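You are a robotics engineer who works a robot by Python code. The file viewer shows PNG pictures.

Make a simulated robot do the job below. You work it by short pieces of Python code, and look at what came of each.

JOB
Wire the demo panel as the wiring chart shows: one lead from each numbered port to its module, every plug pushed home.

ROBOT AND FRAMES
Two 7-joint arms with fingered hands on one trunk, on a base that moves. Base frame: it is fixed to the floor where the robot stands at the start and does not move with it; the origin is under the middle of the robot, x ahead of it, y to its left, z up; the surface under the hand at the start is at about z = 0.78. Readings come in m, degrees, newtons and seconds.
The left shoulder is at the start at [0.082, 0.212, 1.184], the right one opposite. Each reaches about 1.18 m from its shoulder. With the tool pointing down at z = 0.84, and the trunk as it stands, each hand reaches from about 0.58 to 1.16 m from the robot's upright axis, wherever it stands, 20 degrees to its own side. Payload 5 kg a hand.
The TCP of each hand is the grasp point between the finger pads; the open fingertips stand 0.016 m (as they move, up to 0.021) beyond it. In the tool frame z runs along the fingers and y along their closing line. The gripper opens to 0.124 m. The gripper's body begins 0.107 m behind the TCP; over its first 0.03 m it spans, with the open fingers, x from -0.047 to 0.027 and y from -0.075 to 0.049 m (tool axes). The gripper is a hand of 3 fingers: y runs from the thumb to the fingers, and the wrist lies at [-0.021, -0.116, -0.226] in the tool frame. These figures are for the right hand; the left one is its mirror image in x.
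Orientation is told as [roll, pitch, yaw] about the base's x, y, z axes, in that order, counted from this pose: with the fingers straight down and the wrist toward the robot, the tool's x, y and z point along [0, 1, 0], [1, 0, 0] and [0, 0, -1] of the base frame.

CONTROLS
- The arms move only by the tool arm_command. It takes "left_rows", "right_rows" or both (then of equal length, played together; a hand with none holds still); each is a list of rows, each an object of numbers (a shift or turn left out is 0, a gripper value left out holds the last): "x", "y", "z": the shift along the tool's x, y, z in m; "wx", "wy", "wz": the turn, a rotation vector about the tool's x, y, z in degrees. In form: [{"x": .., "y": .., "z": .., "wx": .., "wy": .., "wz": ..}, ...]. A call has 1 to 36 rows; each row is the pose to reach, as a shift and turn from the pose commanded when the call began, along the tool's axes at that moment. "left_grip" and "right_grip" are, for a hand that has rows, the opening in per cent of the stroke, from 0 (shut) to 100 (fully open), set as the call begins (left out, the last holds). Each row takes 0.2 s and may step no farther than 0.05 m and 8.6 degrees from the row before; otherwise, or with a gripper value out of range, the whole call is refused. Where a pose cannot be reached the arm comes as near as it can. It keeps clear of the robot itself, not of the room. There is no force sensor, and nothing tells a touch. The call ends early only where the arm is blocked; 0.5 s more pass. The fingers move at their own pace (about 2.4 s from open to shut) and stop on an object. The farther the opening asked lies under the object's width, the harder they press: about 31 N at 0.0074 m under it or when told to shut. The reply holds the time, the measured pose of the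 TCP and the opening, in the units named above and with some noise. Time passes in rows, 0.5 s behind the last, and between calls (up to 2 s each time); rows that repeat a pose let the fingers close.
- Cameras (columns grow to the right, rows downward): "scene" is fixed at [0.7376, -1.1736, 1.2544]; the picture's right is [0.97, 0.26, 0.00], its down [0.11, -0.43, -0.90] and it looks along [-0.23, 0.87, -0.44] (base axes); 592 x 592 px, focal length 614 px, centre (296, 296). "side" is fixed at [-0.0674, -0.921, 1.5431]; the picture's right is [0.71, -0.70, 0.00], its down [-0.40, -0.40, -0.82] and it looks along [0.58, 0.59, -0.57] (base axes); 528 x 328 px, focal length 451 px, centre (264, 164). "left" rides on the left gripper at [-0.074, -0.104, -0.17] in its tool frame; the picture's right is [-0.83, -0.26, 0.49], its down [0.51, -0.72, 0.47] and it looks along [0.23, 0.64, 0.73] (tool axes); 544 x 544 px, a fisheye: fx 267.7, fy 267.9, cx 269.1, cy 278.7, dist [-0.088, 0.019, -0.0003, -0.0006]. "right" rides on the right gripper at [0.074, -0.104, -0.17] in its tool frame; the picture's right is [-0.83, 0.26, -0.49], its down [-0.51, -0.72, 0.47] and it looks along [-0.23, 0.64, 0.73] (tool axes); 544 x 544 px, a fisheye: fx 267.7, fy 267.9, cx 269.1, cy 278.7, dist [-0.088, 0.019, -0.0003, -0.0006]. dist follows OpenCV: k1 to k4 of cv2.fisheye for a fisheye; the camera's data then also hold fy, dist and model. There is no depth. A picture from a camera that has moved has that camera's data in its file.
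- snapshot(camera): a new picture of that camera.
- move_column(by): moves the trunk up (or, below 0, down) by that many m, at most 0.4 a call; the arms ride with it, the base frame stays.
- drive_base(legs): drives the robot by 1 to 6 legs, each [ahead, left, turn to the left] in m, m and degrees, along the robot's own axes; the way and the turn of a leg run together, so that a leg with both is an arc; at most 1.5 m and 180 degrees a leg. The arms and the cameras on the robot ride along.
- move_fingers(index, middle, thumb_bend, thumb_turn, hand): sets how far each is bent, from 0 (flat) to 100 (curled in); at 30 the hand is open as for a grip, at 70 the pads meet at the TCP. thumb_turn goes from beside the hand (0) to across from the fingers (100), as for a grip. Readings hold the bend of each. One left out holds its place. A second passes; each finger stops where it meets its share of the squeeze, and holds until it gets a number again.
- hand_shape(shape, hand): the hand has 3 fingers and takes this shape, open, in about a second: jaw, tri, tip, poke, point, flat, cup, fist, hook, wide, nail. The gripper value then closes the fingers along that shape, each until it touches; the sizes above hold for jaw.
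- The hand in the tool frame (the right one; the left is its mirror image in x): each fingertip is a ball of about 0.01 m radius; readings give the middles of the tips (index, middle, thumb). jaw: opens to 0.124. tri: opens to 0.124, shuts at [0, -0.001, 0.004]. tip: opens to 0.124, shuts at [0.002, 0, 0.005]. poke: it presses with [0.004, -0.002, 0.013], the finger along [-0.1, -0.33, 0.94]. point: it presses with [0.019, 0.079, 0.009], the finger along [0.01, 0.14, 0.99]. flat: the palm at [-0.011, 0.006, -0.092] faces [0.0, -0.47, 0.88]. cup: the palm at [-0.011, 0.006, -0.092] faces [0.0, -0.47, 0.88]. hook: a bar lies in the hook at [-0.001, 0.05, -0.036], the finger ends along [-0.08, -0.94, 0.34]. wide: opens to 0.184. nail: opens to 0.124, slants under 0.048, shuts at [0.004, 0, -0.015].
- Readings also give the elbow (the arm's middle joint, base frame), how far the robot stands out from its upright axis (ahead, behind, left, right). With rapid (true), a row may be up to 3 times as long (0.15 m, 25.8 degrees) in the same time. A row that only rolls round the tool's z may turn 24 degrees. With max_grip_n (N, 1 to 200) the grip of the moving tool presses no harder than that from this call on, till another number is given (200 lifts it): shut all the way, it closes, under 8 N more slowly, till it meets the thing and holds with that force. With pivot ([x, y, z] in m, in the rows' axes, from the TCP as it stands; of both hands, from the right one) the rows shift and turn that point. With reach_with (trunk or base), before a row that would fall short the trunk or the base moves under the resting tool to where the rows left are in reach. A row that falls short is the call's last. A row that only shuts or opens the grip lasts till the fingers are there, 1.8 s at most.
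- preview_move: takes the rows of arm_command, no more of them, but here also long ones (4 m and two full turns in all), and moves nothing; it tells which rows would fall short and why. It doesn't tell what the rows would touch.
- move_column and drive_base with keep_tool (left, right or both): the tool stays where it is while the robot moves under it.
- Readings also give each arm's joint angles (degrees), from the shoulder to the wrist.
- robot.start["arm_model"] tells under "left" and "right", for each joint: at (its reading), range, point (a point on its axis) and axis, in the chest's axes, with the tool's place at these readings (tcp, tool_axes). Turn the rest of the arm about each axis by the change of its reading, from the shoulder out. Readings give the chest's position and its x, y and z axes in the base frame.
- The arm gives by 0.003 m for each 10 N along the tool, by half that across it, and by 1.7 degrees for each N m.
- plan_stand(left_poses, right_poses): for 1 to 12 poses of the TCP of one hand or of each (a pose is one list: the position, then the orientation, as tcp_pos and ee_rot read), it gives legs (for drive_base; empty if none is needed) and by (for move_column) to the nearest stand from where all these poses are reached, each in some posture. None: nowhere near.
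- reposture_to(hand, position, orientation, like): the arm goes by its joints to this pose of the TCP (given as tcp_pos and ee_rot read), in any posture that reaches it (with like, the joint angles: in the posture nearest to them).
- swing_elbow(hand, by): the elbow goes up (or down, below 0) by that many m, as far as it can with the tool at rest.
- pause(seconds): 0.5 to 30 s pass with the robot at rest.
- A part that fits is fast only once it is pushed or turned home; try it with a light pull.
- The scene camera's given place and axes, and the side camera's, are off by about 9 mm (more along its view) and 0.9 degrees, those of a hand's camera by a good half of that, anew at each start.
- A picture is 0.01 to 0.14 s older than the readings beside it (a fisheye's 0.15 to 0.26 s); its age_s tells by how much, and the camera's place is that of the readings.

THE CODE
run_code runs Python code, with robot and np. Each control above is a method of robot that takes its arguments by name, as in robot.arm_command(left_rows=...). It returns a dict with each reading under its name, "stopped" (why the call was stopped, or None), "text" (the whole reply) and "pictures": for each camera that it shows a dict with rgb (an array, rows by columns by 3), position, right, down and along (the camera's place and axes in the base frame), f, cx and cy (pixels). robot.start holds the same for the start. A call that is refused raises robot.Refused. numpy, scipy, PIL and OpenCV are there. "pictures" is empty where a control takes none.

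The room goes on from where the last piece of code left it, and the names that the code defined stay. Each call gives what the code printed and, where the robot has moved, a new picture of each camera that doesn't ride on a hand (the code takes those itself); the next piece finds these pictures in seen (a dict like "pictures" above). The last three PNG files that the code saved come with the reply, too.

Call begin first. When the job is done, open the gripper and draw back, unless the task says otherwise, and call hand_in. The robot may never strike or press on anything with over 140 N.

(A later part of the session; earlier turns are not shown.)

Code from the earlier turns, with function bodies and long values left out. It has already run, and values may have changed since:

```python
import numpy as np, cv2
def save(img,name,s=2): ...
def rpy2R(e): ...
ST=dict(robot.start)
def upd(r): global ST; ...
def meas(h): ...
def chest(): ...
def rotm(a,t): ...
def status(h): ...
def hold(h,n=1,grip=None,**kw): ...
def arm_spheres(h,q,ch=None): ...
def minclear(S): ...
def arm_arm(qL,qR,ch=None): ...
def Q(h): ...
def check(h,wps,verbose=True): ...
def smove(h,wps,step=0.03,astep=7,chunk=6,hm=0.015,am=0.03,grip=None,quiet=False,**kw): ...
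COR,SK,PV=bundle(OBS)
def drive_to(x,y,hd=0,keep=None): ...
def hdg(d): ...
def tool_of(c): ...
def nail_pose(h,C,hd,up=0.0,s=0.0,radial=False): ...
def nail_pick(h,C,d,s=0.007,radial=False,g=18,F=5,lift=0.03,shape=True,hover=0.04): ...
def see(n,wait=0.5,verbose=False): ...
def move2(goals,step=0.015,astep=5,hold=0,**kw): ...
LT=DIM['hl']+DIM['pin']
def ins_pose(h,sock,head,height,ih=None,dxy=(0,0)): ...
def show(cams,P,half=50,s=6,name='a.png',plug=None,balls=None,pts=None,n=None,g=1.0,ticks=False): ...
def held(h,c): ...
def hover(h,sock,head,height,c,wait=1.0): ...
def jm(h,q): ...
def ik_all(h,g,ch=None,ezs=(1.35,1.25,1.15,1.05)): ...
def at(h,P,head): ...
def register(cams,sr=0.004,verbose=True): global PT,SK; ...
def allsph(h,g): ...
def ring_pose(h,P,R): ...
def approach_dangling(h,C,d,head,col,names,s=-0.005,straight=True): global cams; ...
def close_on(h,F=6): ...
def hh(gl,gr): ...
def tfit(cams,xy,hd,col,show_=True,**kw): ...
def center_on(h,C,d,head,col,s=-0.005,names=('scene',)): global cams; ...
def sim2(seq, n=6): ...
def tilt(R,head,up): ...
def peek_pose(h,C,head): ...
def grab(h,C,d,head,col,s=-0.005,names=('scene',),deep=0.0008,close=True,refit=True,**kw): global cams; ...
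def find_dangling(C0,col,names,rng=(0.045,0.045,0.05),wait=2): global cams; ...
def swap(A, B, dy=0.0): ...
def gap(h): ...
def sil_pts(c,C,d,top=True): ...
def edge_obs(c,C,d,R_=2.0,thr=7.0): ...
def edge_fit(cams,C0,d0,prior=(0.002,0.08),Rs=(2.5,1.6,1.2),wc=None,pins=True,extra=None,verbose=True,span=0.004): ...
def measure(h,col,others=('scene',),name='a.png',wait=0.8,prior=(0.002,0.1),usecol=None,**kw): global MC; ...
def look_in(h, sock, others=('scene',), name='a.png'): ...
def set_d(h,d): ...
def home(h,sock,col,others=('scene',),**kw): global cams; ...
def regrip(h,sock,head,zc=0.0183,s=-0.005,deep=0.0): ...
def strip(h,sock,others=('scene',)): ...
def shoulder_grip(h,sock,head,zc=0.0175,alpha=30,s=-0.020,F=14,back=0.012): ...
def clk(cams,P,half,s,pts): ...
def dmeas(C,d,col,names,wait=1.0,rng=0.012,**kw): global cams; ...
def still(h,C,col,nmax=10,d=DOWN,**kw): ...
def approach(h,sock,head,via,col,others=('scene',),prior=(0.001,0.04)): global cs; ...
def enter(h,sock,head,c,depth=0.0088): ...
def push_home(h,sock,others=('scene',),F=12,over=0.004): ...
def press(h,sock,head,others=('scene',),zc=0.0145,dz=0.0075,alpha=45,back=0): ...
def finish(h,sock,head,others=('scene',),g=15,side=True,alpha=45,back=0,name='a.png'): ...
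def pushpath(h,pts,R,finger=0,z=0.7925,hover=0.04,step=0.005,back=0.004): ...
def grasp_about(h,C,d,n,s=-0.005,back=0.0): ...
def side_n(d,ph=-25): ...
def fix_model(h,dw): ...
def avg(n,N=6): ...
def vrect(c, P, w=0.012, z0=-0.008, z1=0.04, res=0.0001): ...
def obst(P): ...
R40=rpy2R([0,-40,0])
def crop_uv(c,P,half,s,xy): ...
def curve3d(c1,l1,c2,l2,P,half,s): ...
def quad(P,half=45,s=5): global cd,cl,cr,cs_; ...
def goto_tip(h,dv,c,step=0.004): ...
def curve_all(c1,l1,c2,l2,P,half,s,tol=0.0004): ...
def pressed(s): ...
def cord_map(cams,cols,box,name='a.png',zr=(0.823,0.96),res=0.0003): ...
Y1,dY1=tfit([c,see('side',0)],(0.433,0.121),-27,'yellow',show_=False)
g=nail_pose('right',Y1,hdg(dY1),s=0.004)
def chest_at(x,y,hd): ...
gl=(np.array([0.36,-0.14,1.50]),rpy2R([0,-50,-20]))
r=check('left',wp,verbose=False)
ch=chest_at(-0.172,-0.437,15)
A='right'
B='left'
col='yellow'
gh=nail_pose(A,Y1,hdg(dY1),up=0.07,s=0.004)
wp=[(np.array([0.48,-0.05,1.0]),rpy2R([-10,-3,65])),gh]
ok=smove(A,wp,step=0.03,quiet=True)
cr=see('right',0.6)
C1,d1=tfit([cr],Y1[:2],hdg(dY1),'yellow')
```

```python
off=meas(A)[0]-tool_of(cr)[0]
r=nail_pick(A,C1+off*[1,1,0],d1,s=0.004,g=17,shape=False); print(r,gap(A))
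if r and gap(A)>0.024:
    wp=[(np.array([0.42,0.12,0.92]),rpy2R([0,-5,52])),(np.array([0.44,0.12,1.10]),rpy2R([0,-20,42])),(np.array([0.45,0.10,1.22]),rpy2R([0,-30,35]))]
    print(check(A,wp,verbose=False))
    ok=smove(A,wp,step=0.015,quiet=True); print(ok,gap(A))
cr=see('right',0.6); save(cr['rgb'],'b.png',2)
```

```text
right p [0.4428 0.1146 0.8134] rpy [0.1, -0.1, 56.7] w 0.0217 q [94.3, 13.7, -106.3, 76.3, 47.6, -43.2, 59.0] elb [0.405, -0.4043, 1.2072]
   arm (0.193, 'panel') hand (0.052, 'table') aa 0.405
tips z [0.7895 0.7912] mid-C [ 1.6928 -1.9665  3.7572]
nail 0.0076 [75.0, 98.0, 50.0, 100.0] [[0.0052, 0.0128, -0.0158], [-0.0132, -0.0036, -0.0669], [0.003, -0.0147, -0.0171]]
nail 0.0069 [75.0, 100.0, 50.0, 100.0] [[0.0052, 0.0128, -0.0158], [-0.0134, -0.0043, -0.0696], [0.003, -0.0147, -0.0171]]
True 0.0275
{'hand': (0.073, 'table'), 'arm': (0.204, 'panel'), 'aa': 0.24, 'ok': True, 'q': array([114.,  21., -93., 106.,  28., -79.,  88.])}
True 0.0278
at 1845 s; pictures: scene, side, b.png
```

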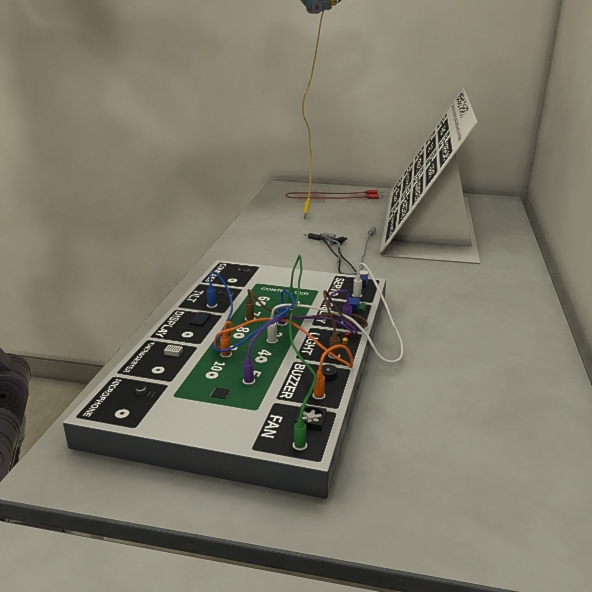

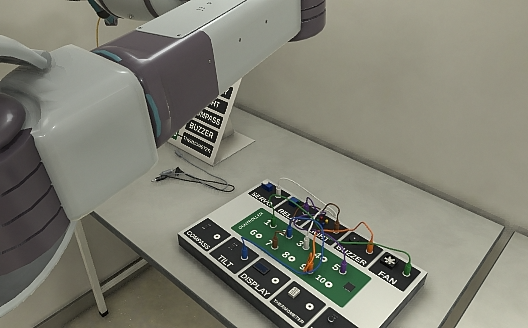

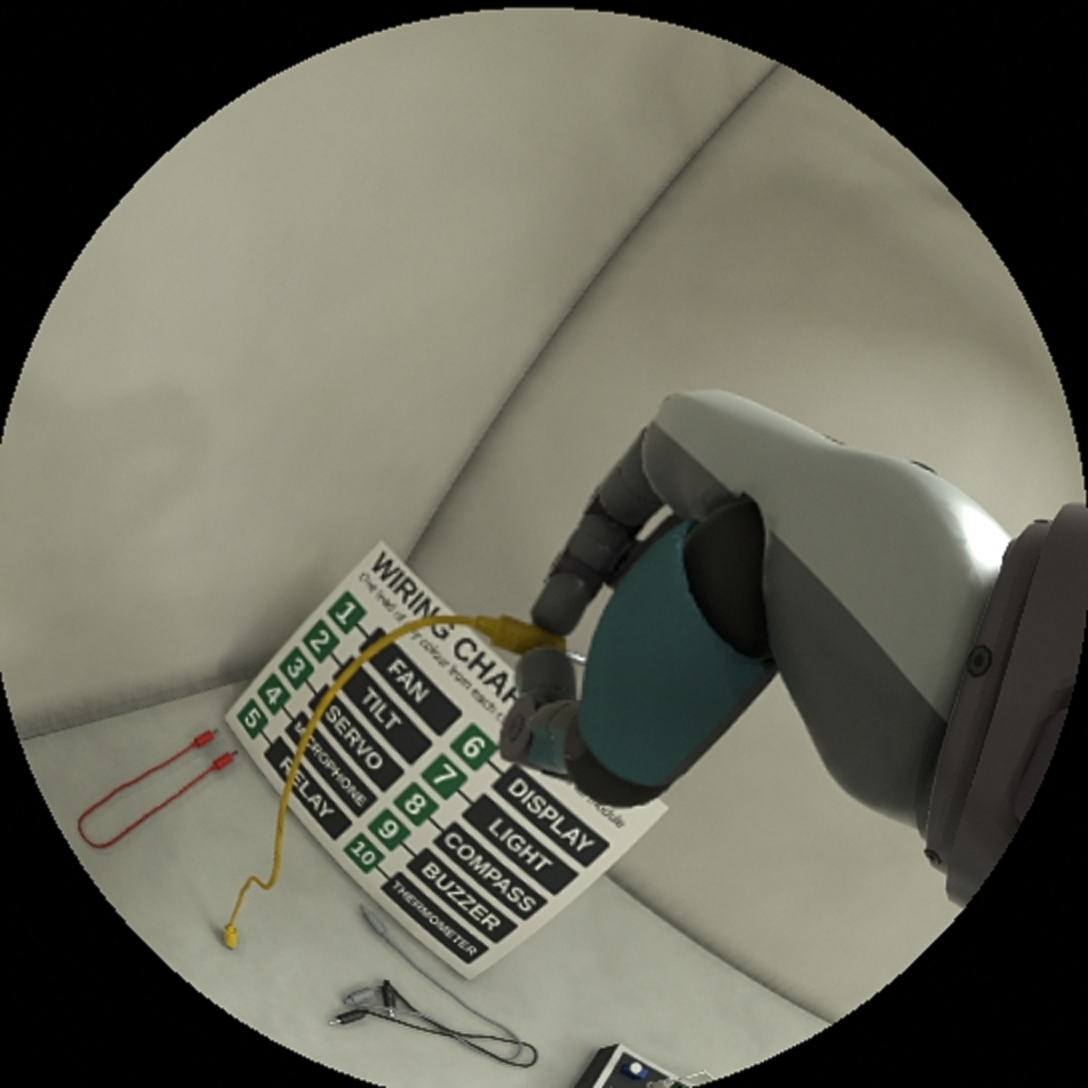

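```python
wp=[(np.array([0.50,0.04,1.34]),rpy2R([0,-36,32])),(np.array([0.59,-0.06,1.44]),rpy2R([0,-40,30]))]
print(check(A,wp,verbose=False))
ok=smove(A,wp,step=0.015,quiet=True); print(ok,gap(A))
if ok:
    drive_to(-0.172,-0.474,0); print(ST['robot x, y, heading'],gap(A)); status('left'); status('right')
    ok=smove(A,[(np.array([0.68,-0.56,1.42]),R40)],step=0.012,quiet=True); print(ok)
    C,sc=find_dangling(np.array([0.68,-0.51,0.99]),col,('scene','side','right'))
```

```text
{'hand': (0.293, 'wall'), 'arm': (0.428, 'wall'), 'aa': 0.23, 'ok': True, 'q': array([126.,  41., -87., 107.,  36., -72.,  74.])}
True 0.0278
base [-0.1745, -0.4731, 0.3] None
[-0.1745, -0.4731, 0.3] 0.0278
left p [ 0.3572 -0.1344  1.4965] rpy [-0.2, -49.8, -19.2] w 0.0215 q [104.3, 98.1, -49.5, 135.5, 75.1, -36.6, 39.0] elb [-0.1783, 0.2197, 1.355]
right p [ 0.6588 -0.5548  1.4395] rpy [0.0, -40.0, 0.3] w 0.0055 q [126.3, 41.0, -87.6, 107.4, 35.4, -71.4, 75.1] elb [0.2385, -0.9689, 1.4515]
True
found [ 0.677 -0.504  0.991] 0.59
at 1860 s; pictures: scene, side
```

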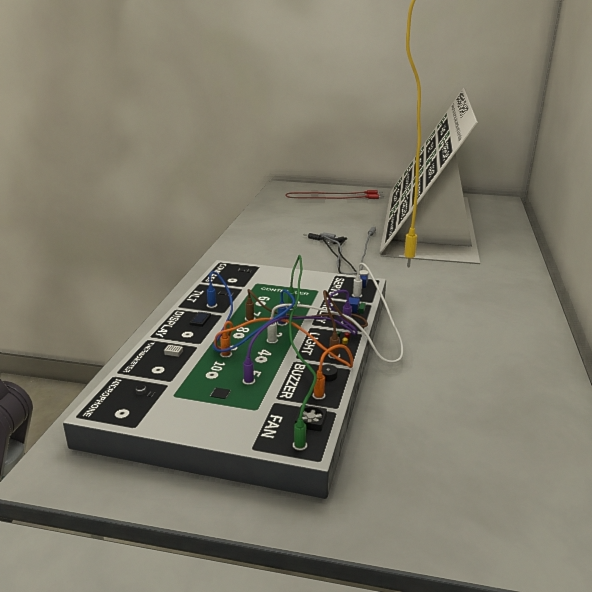

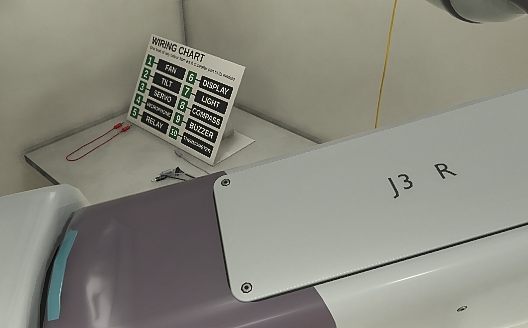

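```python
def take(hand,C,head,col,via,d0=None):
    gp=peek_pose(hand,C,head); gp=(gp[0]+[0,0,0.008],gp[1])
    wp=[(np.array(P),gp[1]) for P in via]+[(gp[0]+np.array([-0.04,0.06 if hand=='left' else -0.05,0.02]),gp[1]),gp]
    if not smove(hand,wp,step=0.03,quiet=True): return None
    C,sc=find_dangling(C,col,('scene',hand),wait=1)
    C,d,ok=still(hand,C,col) if d0 is None else still(hand,C,col,d=d0)
    print(C,d,ok,sc)
    if ok and sc>0.6 and d[2]<-0.9:
        r=grab(hand,C,d,head,col); print(r,gap(hand)); measure(hand,col,('scene',))
    return C,d
r=take(B,C,10,col,[[0.47,-0.15,1.18]])
```

```text
found [ 0.677 -0.501  0.989] 0.97
C [ 0.6765 -0.5002  0.9898] d [ 0.02 -0.02 -1.  ] nr [2, None]
C [ 0.6765 -0.5002  0.9898] d [ 0.02 -0.02 -1.  ] nr [2, None]
C [ 0.6765 -0.5002  0.9898] d [ 0.02 -0.02 -1.  ] nr [2, None]
[ 0.6765 -0.5002  0.9898] [ 0.0234 -0.0215 -0.9995] True 0.9665205315680859
plug moved [0.9 2.2 0.1] err [ 2.4  1.1 -1.5] nr 1
plug moved [ 0.6  2.1 -0.6] err [-0.4 -0.2 -0.9] nr 1
tip 0.0043 [66.0, 100.0, 69.0, 100.0] [[-0.0028, 0.0126, 0.0057], [0.0122, -0.0043, -0.0708], [0.0001, -0.0139, 0.0042]]
True 0.0265
edges [('le', 10, 4), ('sc', 7, 5)] pins [('le', np.float64(-0.0)), ('le', np.float64(-0.0)), ('le', np.float64(0.0)), ('sc', np.float64(0.1)), ('sc', np.float64(0.0)), ('sc', np.float64(-0.1))] moved [-0.   0.5 -0. ] tip [ 0.7 -0.5 -0.1]
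IH (array([-0.0056, -0.0009,  0.0093]), array([-0.6953, -0.1218,  0.7084])) tip change mm [ 0.8 -0.8  1.5] nr [1, None] d [ 0.018  0.009 -1.   ] gap 0.0265
at 1882 s; pictures: scene, side, b.png, a.png
```

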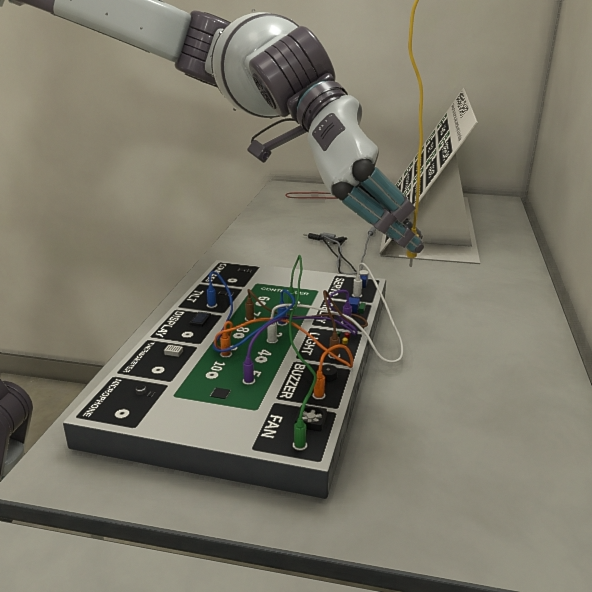

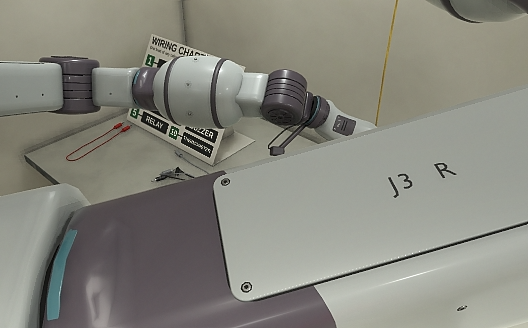

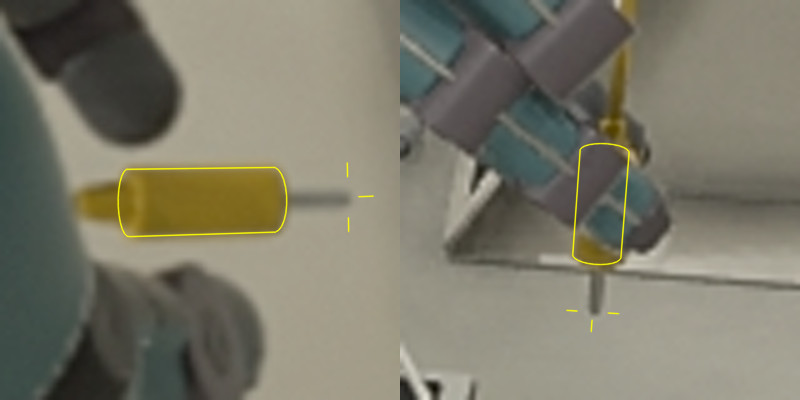

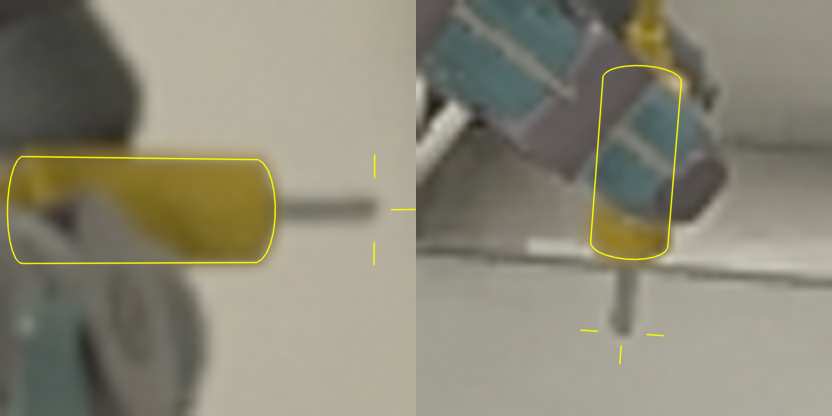

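```python
r=swap(A,B); print(r, gap(B)); status(A); status(B)
C,sc=find_dangling(np.array([0.67,-0.52,0.99]),col,('scene','side','left','right'))
```

```text
nail 0.0043 [75.0, 100.0, 50.0, 100.0] [[0.0064, 0.0109, -0.0139], [-0.0134, -0.0043, -0.0696], [0.0028, -0.0151, -0.0156]]
tip 0.0043 [66.0, 100.0, 69.0, 100.0] [[-0.0028, 0.0126, 0.0057], [0.0122, -0.0043, -0.0708], [0.0001, -0.0139, 0.0042]]
True 0.0265
right p [ 0.6331 -0.6321  1.0639] rpy [0.0, -19.8, 5.2] w 0.0271 q [104.3, 50.7, -97.2, 109.8, 29.2, -56.2, 76.9] elb [0.2012, -1.0292, 1.3042]
left p [ 0.6594 -0.5008  1.37  ] rpy [56.7, -7.2, -79.7] w 0.0043 q [105.2, 32.0, -66.0, 102.3, 51.6, -56.2, -21.8] elb [0.2882, -0.031, 1.3254]
found [ 0.649 -0.544  1.   ] 0.89
at 1901 s; pictures: scene, side
```

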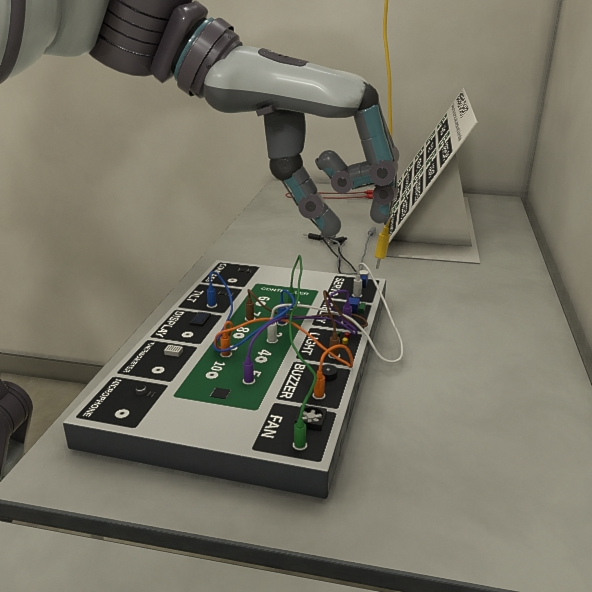

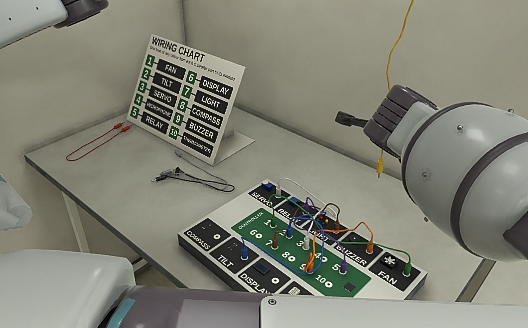

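```python
r=take(A,C,-10,col,[])
```

```text
found [ 0.649 -0.544  1.001] 0.93
C [ 0.6499 -0.5443  1.0021] d [-0.11 -0.13 -0.98] nr [3, None]
C [ 0.6496 -0.5446  1.0024] d [-0.12 -0.12 -0.99] nr [3, None]
C [ 0.6501 -0.5443  1.0023] d [-0.12 -0.14 -0.98] nr [3, None]
[ 0.6501 -0.5443  1.0023] [-0.1172 -0.1371 -0.9836] True 0.9265382374823093
plug moved [-0.2  0.6  0.1] err [-0.5 -0.4  0. ] nr 2
tip 0.007 [67.0, 100.0, 67.0, 100.0] [[0.0029, 0.0118, 0.0062], [-0.013, -0.0028, -0.0709], [-0.0009, -0.0157, 0.0032]]
True 0.027499999999999997
edges [('ri', 11, 4), ('sc', 8, 5)] pins [('ri', np.float64(-0.0)), ('sc', np.float64(0.1)), ('sc', np.float64(0.0)), ('sc', np.float64(-0.0))] moved [-0.2  0.2 -0.3] tip [-0.   0.5 -0.4]
IH (array([ 0.0059, -0.0011,  0.0075]), array([ 0.709 , -0.1746,  0.6833])) tip change mm [-0.2 -2.3  0.3] nr [2, None] d [-0.123 -0.181 -0.976] gap 0.0275
at 1924 s; pictures: scene, side, b.png, a.png
```

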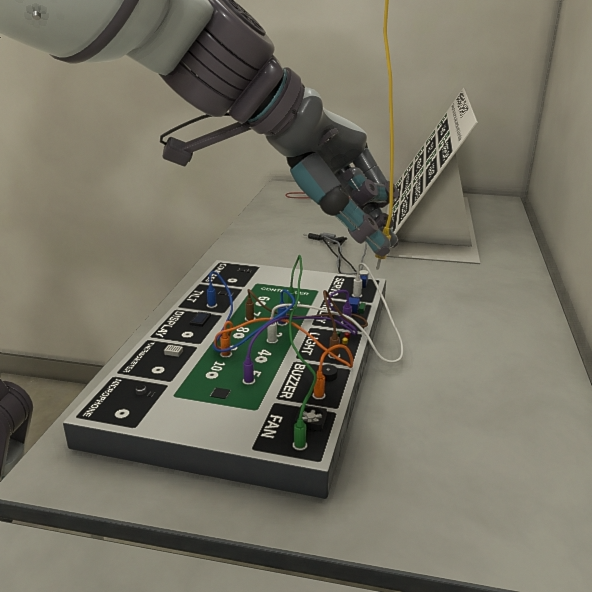

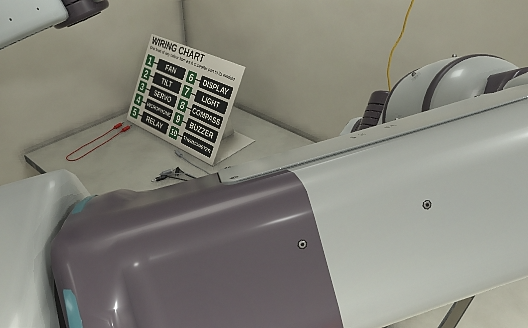

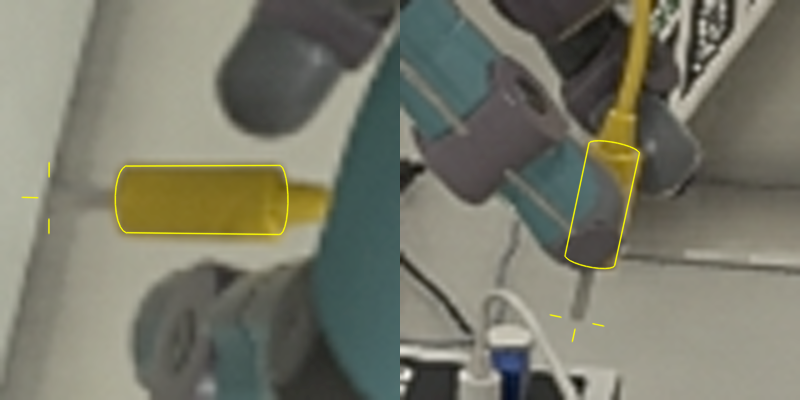

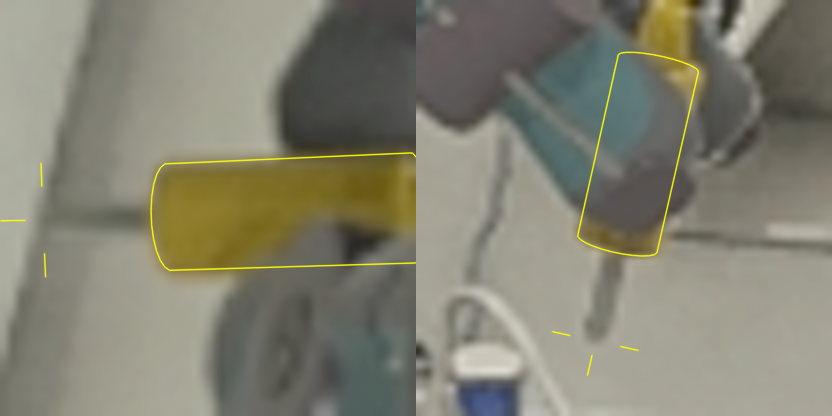

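```python
seq=[{'left':at('left',[0.58,-0.46,1.18],10),'right':at('right',[0.58,-0.68,1.0],-10)},
     {'left':at('left',[0.47,-0.53,0.97],10),'right':at('right',[0.49,-0.79,0.99],-5)}]
o=sim2(seq+[{'left':at('left',[0.487,-0.56,0.835],10)},{'left':ins_pose('left','4',10,-0.012)}])
if all(x['ok'] and x['aa']>0.035 and x['env'][0]>0.0 for x in o):
    for G in seq:
        if not move2(G,step=0.018): break
print(gap('left'),gap('right'))
h='left'; sock='4'; HEAD=10
measure(h,col,('scene','right'),name='b.png')
cl=see('left',0.5); cr=see('right',0); cs_=see('scene',0); cd=see('side',0)
show([cl,cr,cs_,cd],SK['4']+[0,0,0.03],half=65,s=5,n=2,pts=[SK['4'],SK['4']+[0,0,0.02],SK['4']+[0,0,0.04]],g=0.8)
```

```text
{'aa': 0.153, 'env': (0.167, 'mini'), 'ok': True, 'jm': 20, 'dmax': 0.336, 'qL': array([ 95.,  41., -67., 115.,  52., -56., -14.]), 'qR': array([ 117.,   62., -120.,  114.,   20.,  -13.,   19.])}
{'aa': 0.106, 'env': (0.113, 'mini'), 'ok': True, 'jm': 3, 'dmax': 0.271, 'qL': array([ 74.,  37., -75., 125.,  19., -57.,   1.]), 'qR': array([ 138.,   77., -144.,  118.,  -29.,    4.,   59.])}
{'aa': 0.114, 'env': (0.039, 'panel'), 'ok': True, 'jm': 3, 'dmax': 0.277, 'qL': array([ 65.,  32., -79., 113.,   6., -48.,   3.]), 'qR': array([ 138.,   77., -144.,  118.,  -29.,    4.,   59.])}
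{'aa': 0.147, 'env': (0.015, 'panel'), 'ok': True, 'jm': 3, 'dmax': 0.315, 'qL': array([ 64.,  35., -79., 110.,   6., -42.,   3.]), 'qR': array([ 138.,   77., -144.,  118.,  -29.,    4.,   59.])}
0.0265 0.027499999999999997
edges [('le', 11, 4), ('sc', 9, 5), ('ri', 12, 4)] pins [('le', np.float64(-0.1)), ('le', np.float64(-0.0)), ('le', np.float64(0.1)), ('sc', np.float64(-0.0)), ('sc', np.float64(-0.1)), ('sc', np.float64(0.0)), ('ri', np.float64(0.0)), ('ri', np.float64(0.1)), ('ri', np.float64(0.3))] moved [-1.4  1.4 -0.1] tip [ 2.1 -2.4 -0.6]
IH (array([-0.0056, -0.0012,  0.0092]), array([-0.6646, -0.1496,  0.7321])) tip change mm [ 0.8 -1.   0.6] nr [7, None, 5] d [ 0.029  0.039 -0.999] gap 0.0265
at 1932 s; pictures: scene, side, b.png, a.png
```

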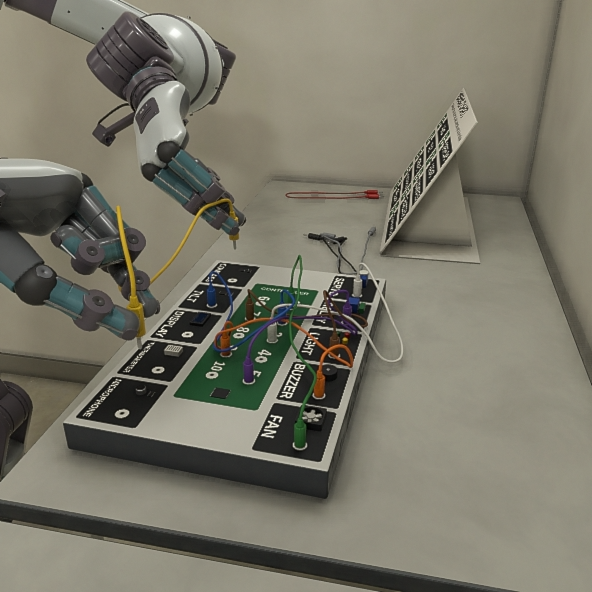

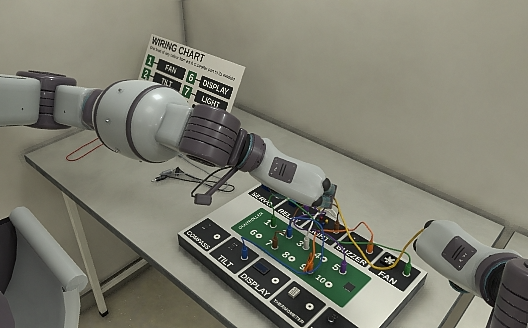

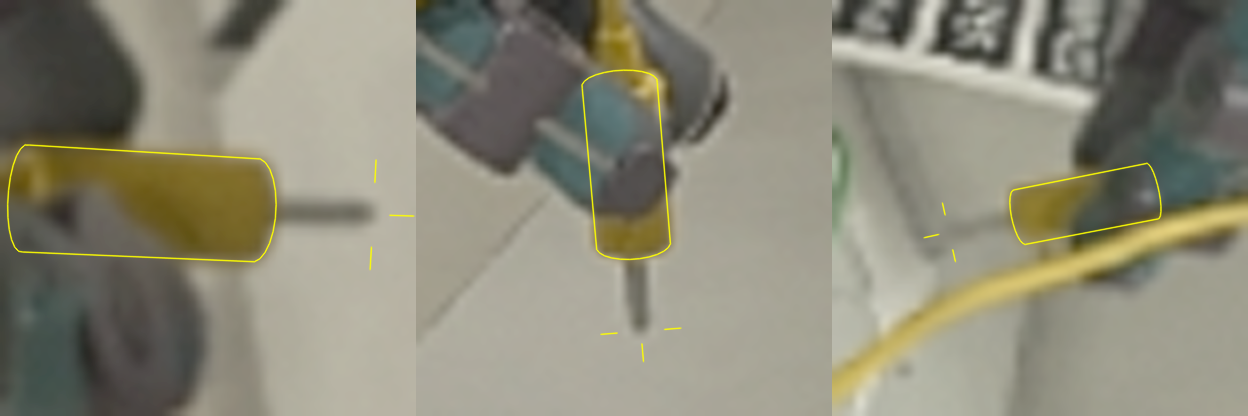

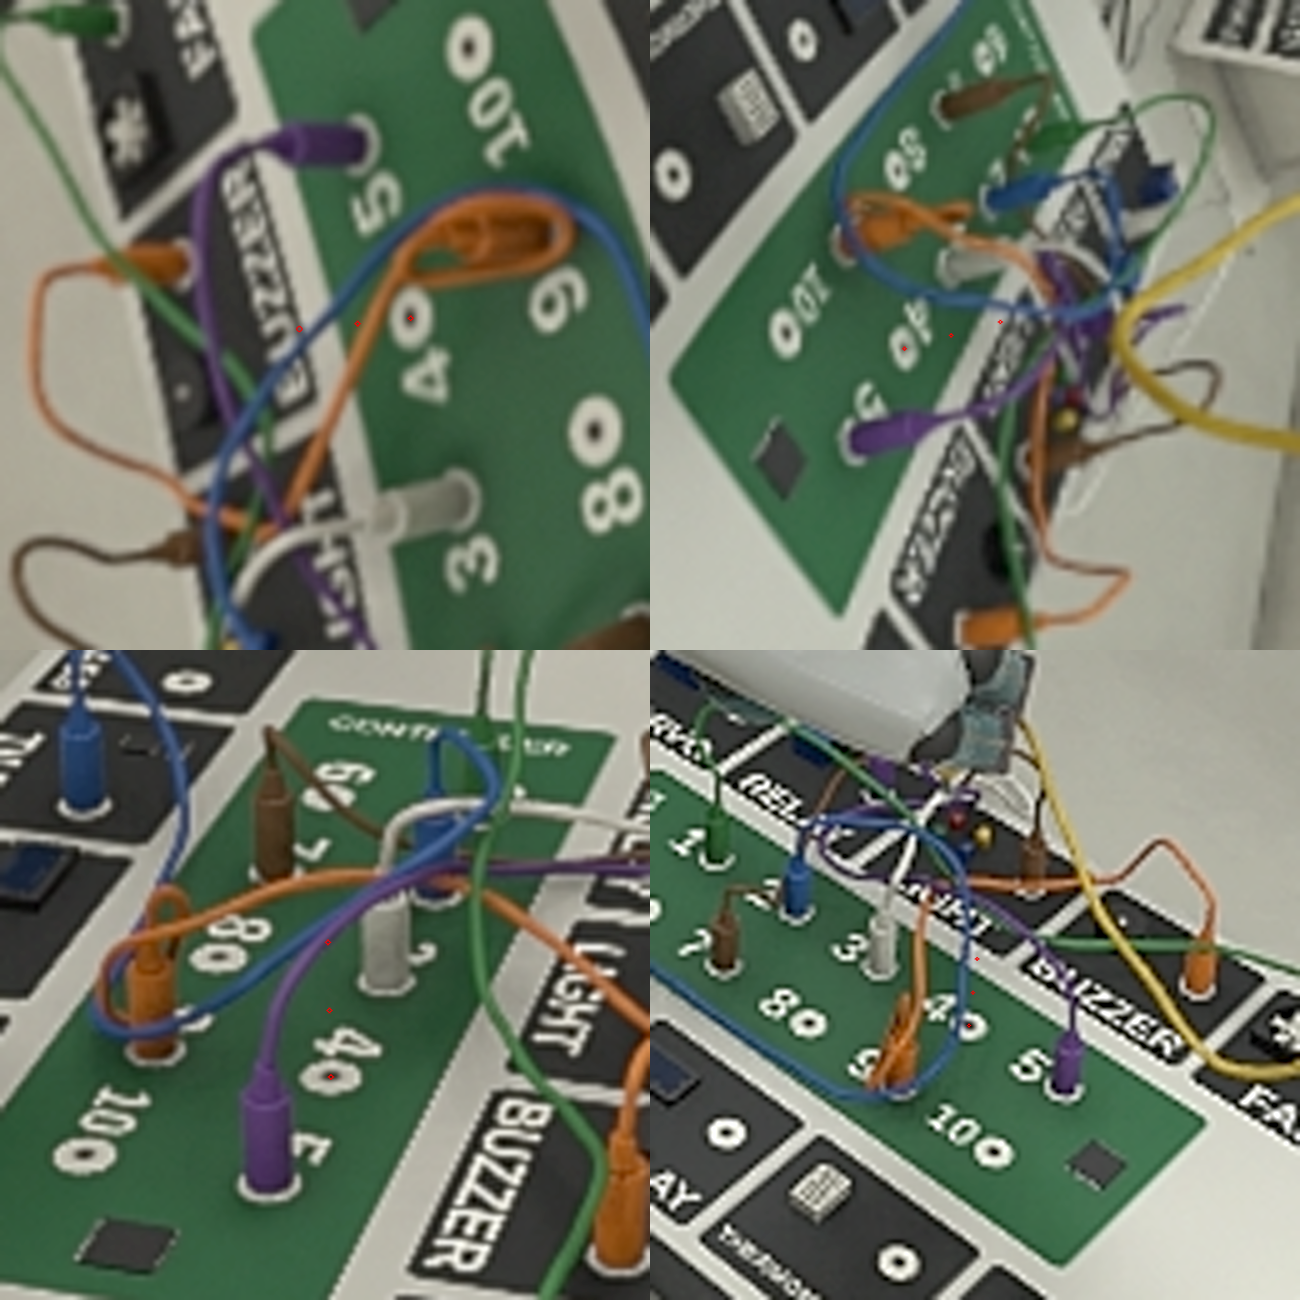

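```python
G={'right':at('right',[0.50,-0.775,0.94],-14),'left':at('left',[0.47,-0.56,0.93],10)}
o=sim2([G,{'left':at('left',[0.487,-0.562,0.835],10)}])
if all(x['ok'] and x['aa']>0.03 for x in o): move2(G,step=0.012)
via=[[0.478,-0.565,0.88],[0.487,-0.562,0.840],[0.494,-0.552,0.835],[0.5038,-0.5302,0.833]]
ok=smove(h,[at(h,P,HEAD) for P in via],step=0.007,hm=0.003,am=0.02,quiet=True); print(ok,gap('left'),gap('right'))
cl=see('left',0.6); cr=see('right',0); cs_=see('scene',0); cd=see('side',0)
C,d=held(h,cl); print((C+d*LT-SK[sock])*1000, cl.get('nr'))
show([cl,cr,cs_,cd],SK['4']+[0,0,0.02],half=36,s=8,n=2,pts=[SK['4']],plug=(C,d),g=0.7)
```

```text
{'aa': 0.07, 'env': (0.099, 'mini'), 'ok': True, 'jm': 4, 'dmax': 0.254, 'qL': array([ 70.,  34., -76., 121.,  16., -55.,   2.]), 'qR': array([ 111.,   76., -122.,  119.,   -5.,  -11.,   34.])}
{'aa': 0.072, 'env': (0.039, 'panel'), 'ok': True, 'jm': 25, 'dmax': 0.237, 'qL': array([ 64.,  32., -77., 112.,   8., -46.,   3.]), 'qR': array([ 111.,   76., -122.,  119.,   -5.,  -11.,   34.])}
True 0.0265 0.027499999999999997
[0.2856 1.8904 9.6747] 7
at 1940 s; pictures: scene, side, a.png
```

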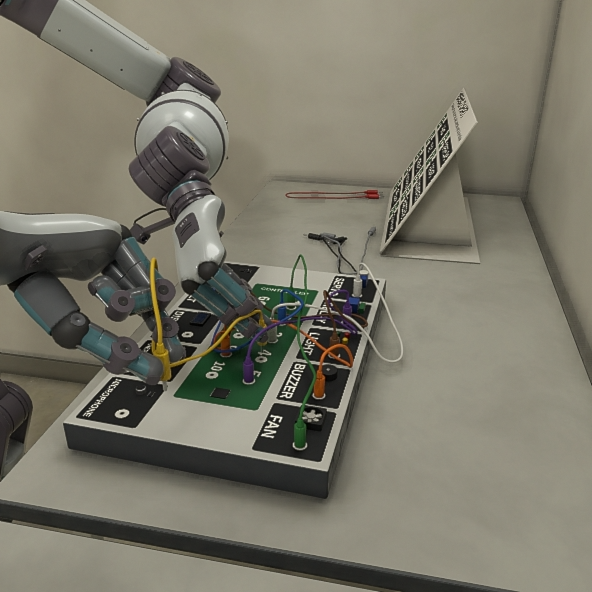

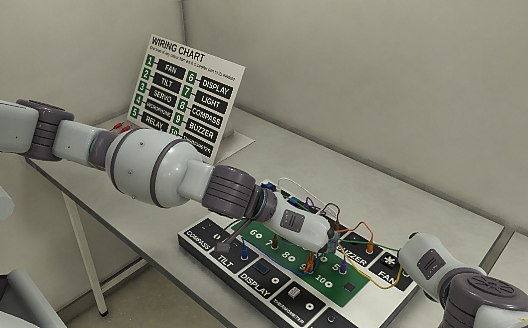

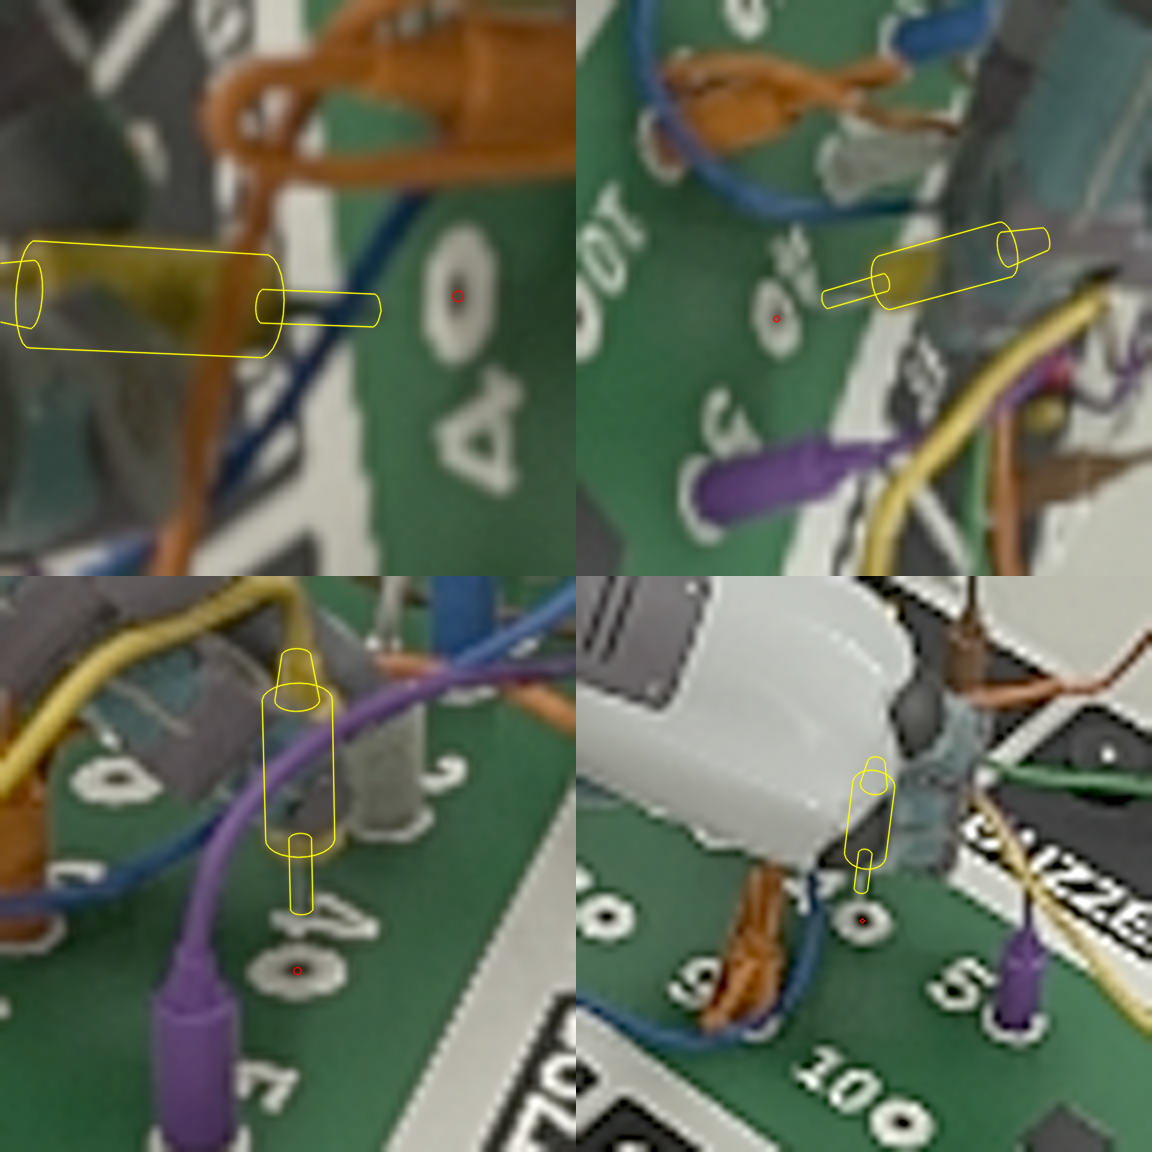

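```python
cl=hover(h,sock,HEAD,0.005,cl,wait=0.6); cl=hover(h,sock,HEAD,0.002,cl,wait=0.6)
cs=look_in(h,sock,('scene','right','side'))
```

```text
tip-sock [ 0.4 -0.5  5.7] d [-0.001  0.002 -1.   ] w 0.0042 nr 6
tip-sock [ 0.4 -0.6  2.2] d [ 0.001 -0.007 -1.   ] w 0.0042 nr 7
model tip-sock [ 0.4 -0.6  2.1] nr 7 gap 0.0265
at 1943 s; pictures: scene, side, a.png
```

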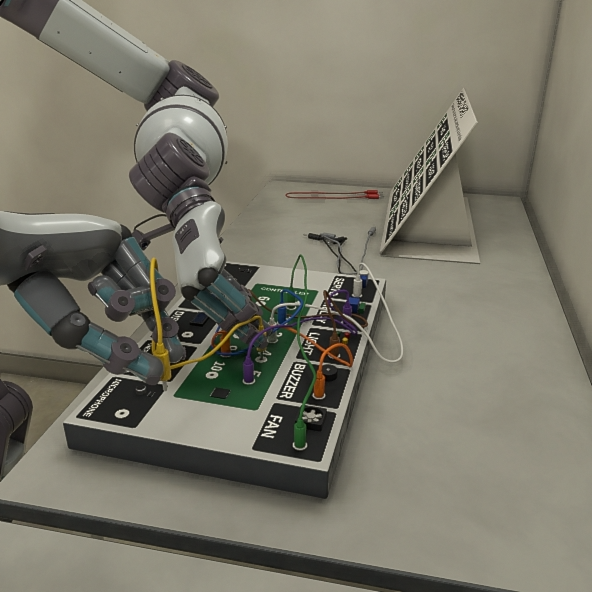

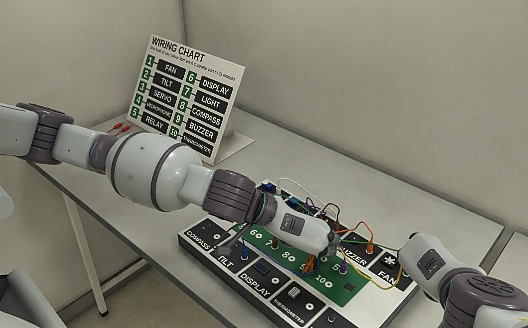

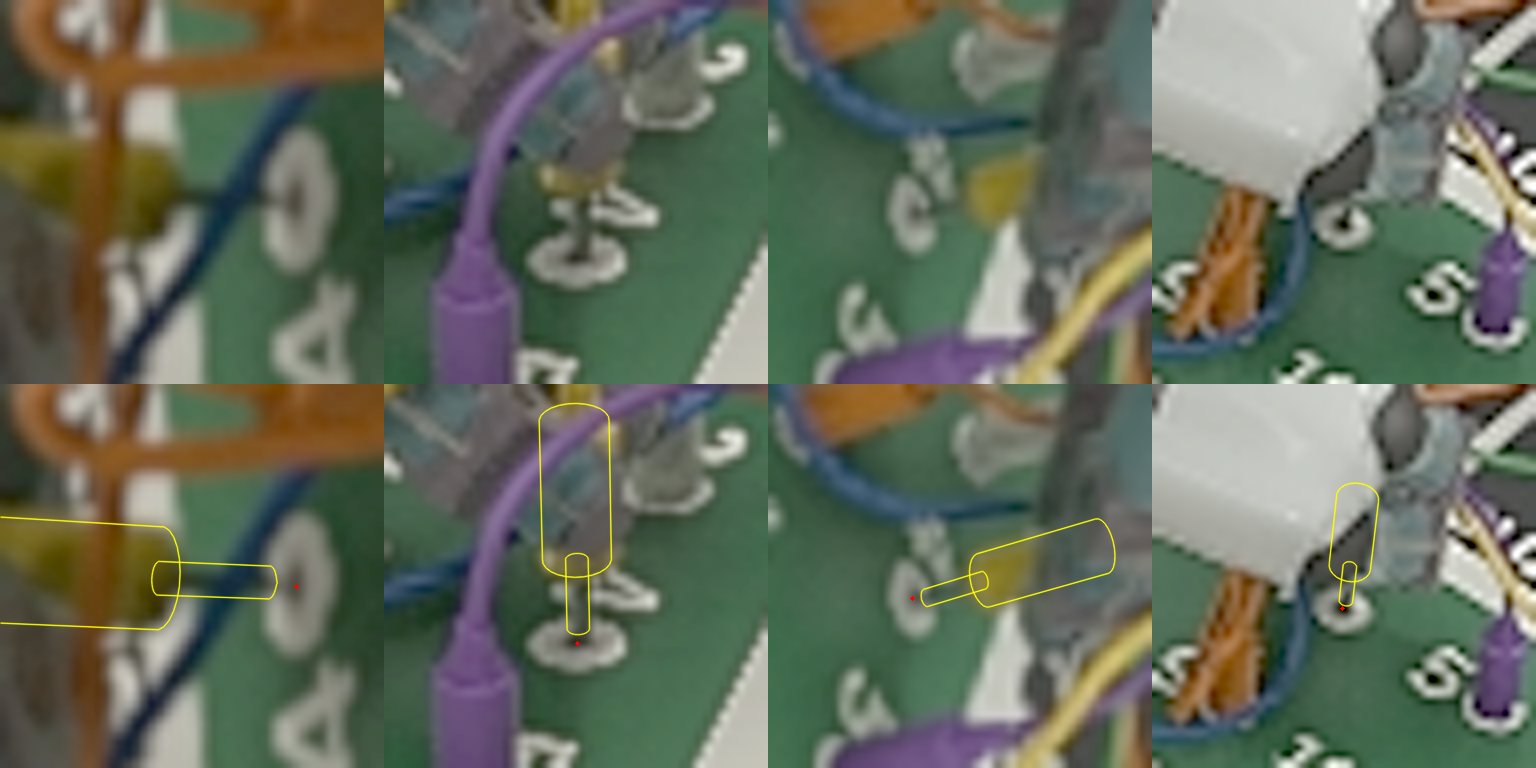

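```python
fix_model(h,np.array([0.0004,0,0]))
enter(h,sock,HEAD,cs[0]); cs=look_in(h,sock,('scene','right'))
```

```text
model tip-sock [-0.1 -0.4 -7.7] nr 6 gap 0.0265
at 1945 s; pictures: scene, side, a.png
```

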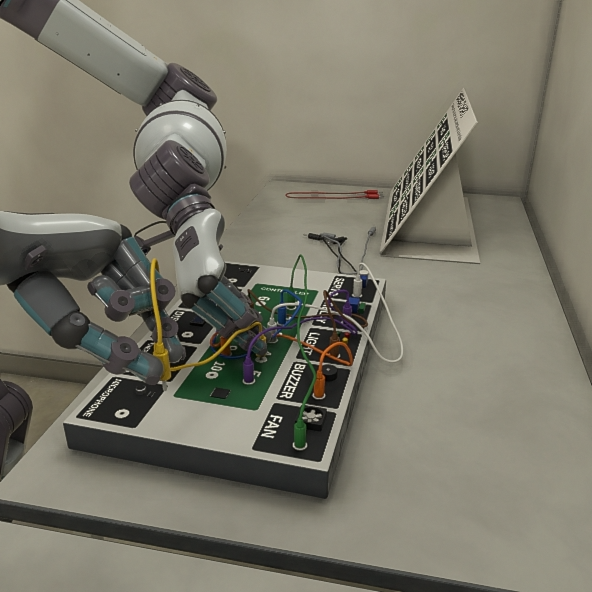

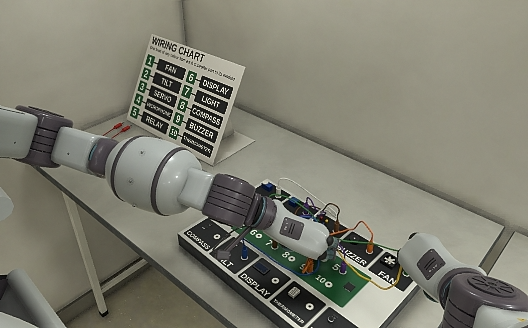

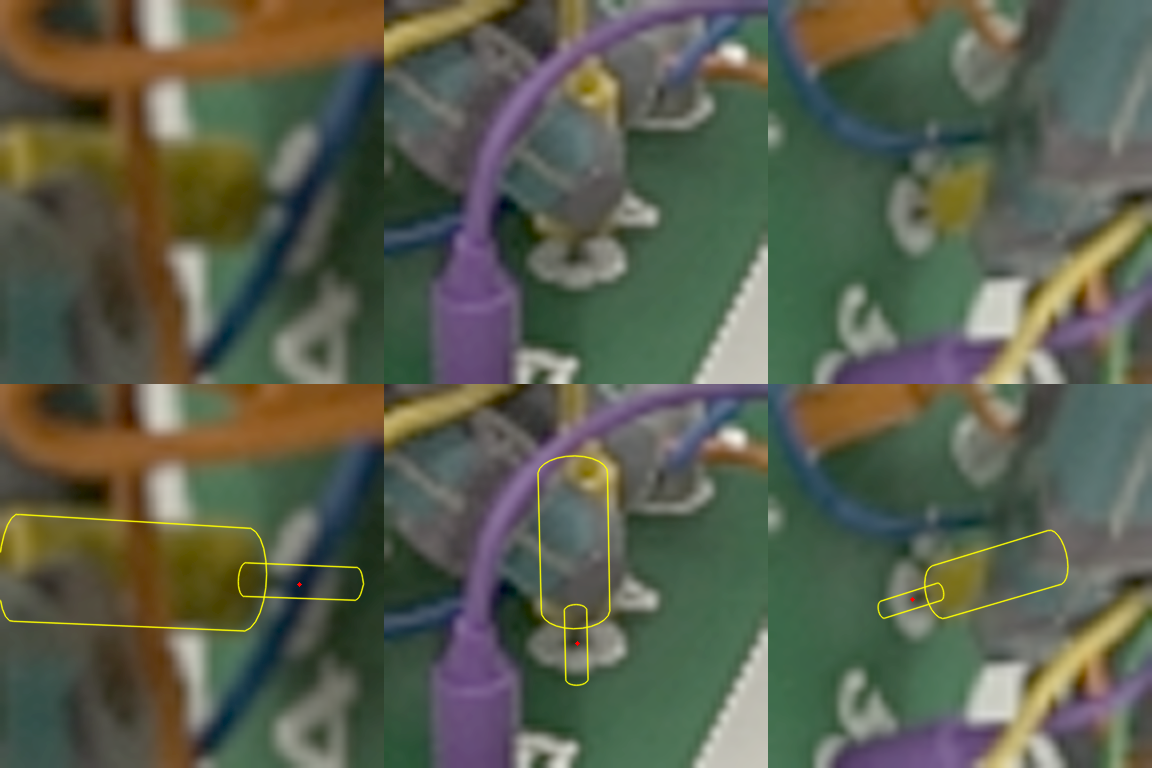

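```python
finish(h,sock,HEAD,others=('scene','right'))
```

```text
model tip [ -0.6   0.6 -14.8] cmd-meas z -1.0 [-0.0018  0.0195  0.0046  0.     -0.0212  0.004 ]
shoulder err [ 0.4 -0.4  0.7] 6
gap 0.0194
model tip [ -0.2  -0.3 -11.1] cmd-meas z -0.3 [-0.0027  0.0095  0.0054 -0.0002 -0.0099  0.0036]
  pushed 6.0 lag 3.9
model tip [ -0.   -0.6 -14. ] cmd-meas z -3.4 [-0.0031  0.0106  0.0056  0.0009 -0.0096  0.0035]
model tip [ -0.   -0.5 -11.7] cmd-meas z -0.8 [-0.0019  0.0212  0.0048  0.0001 -0.0201  0.0028]
at 1964 s; pictures: scene, side, a.png
```

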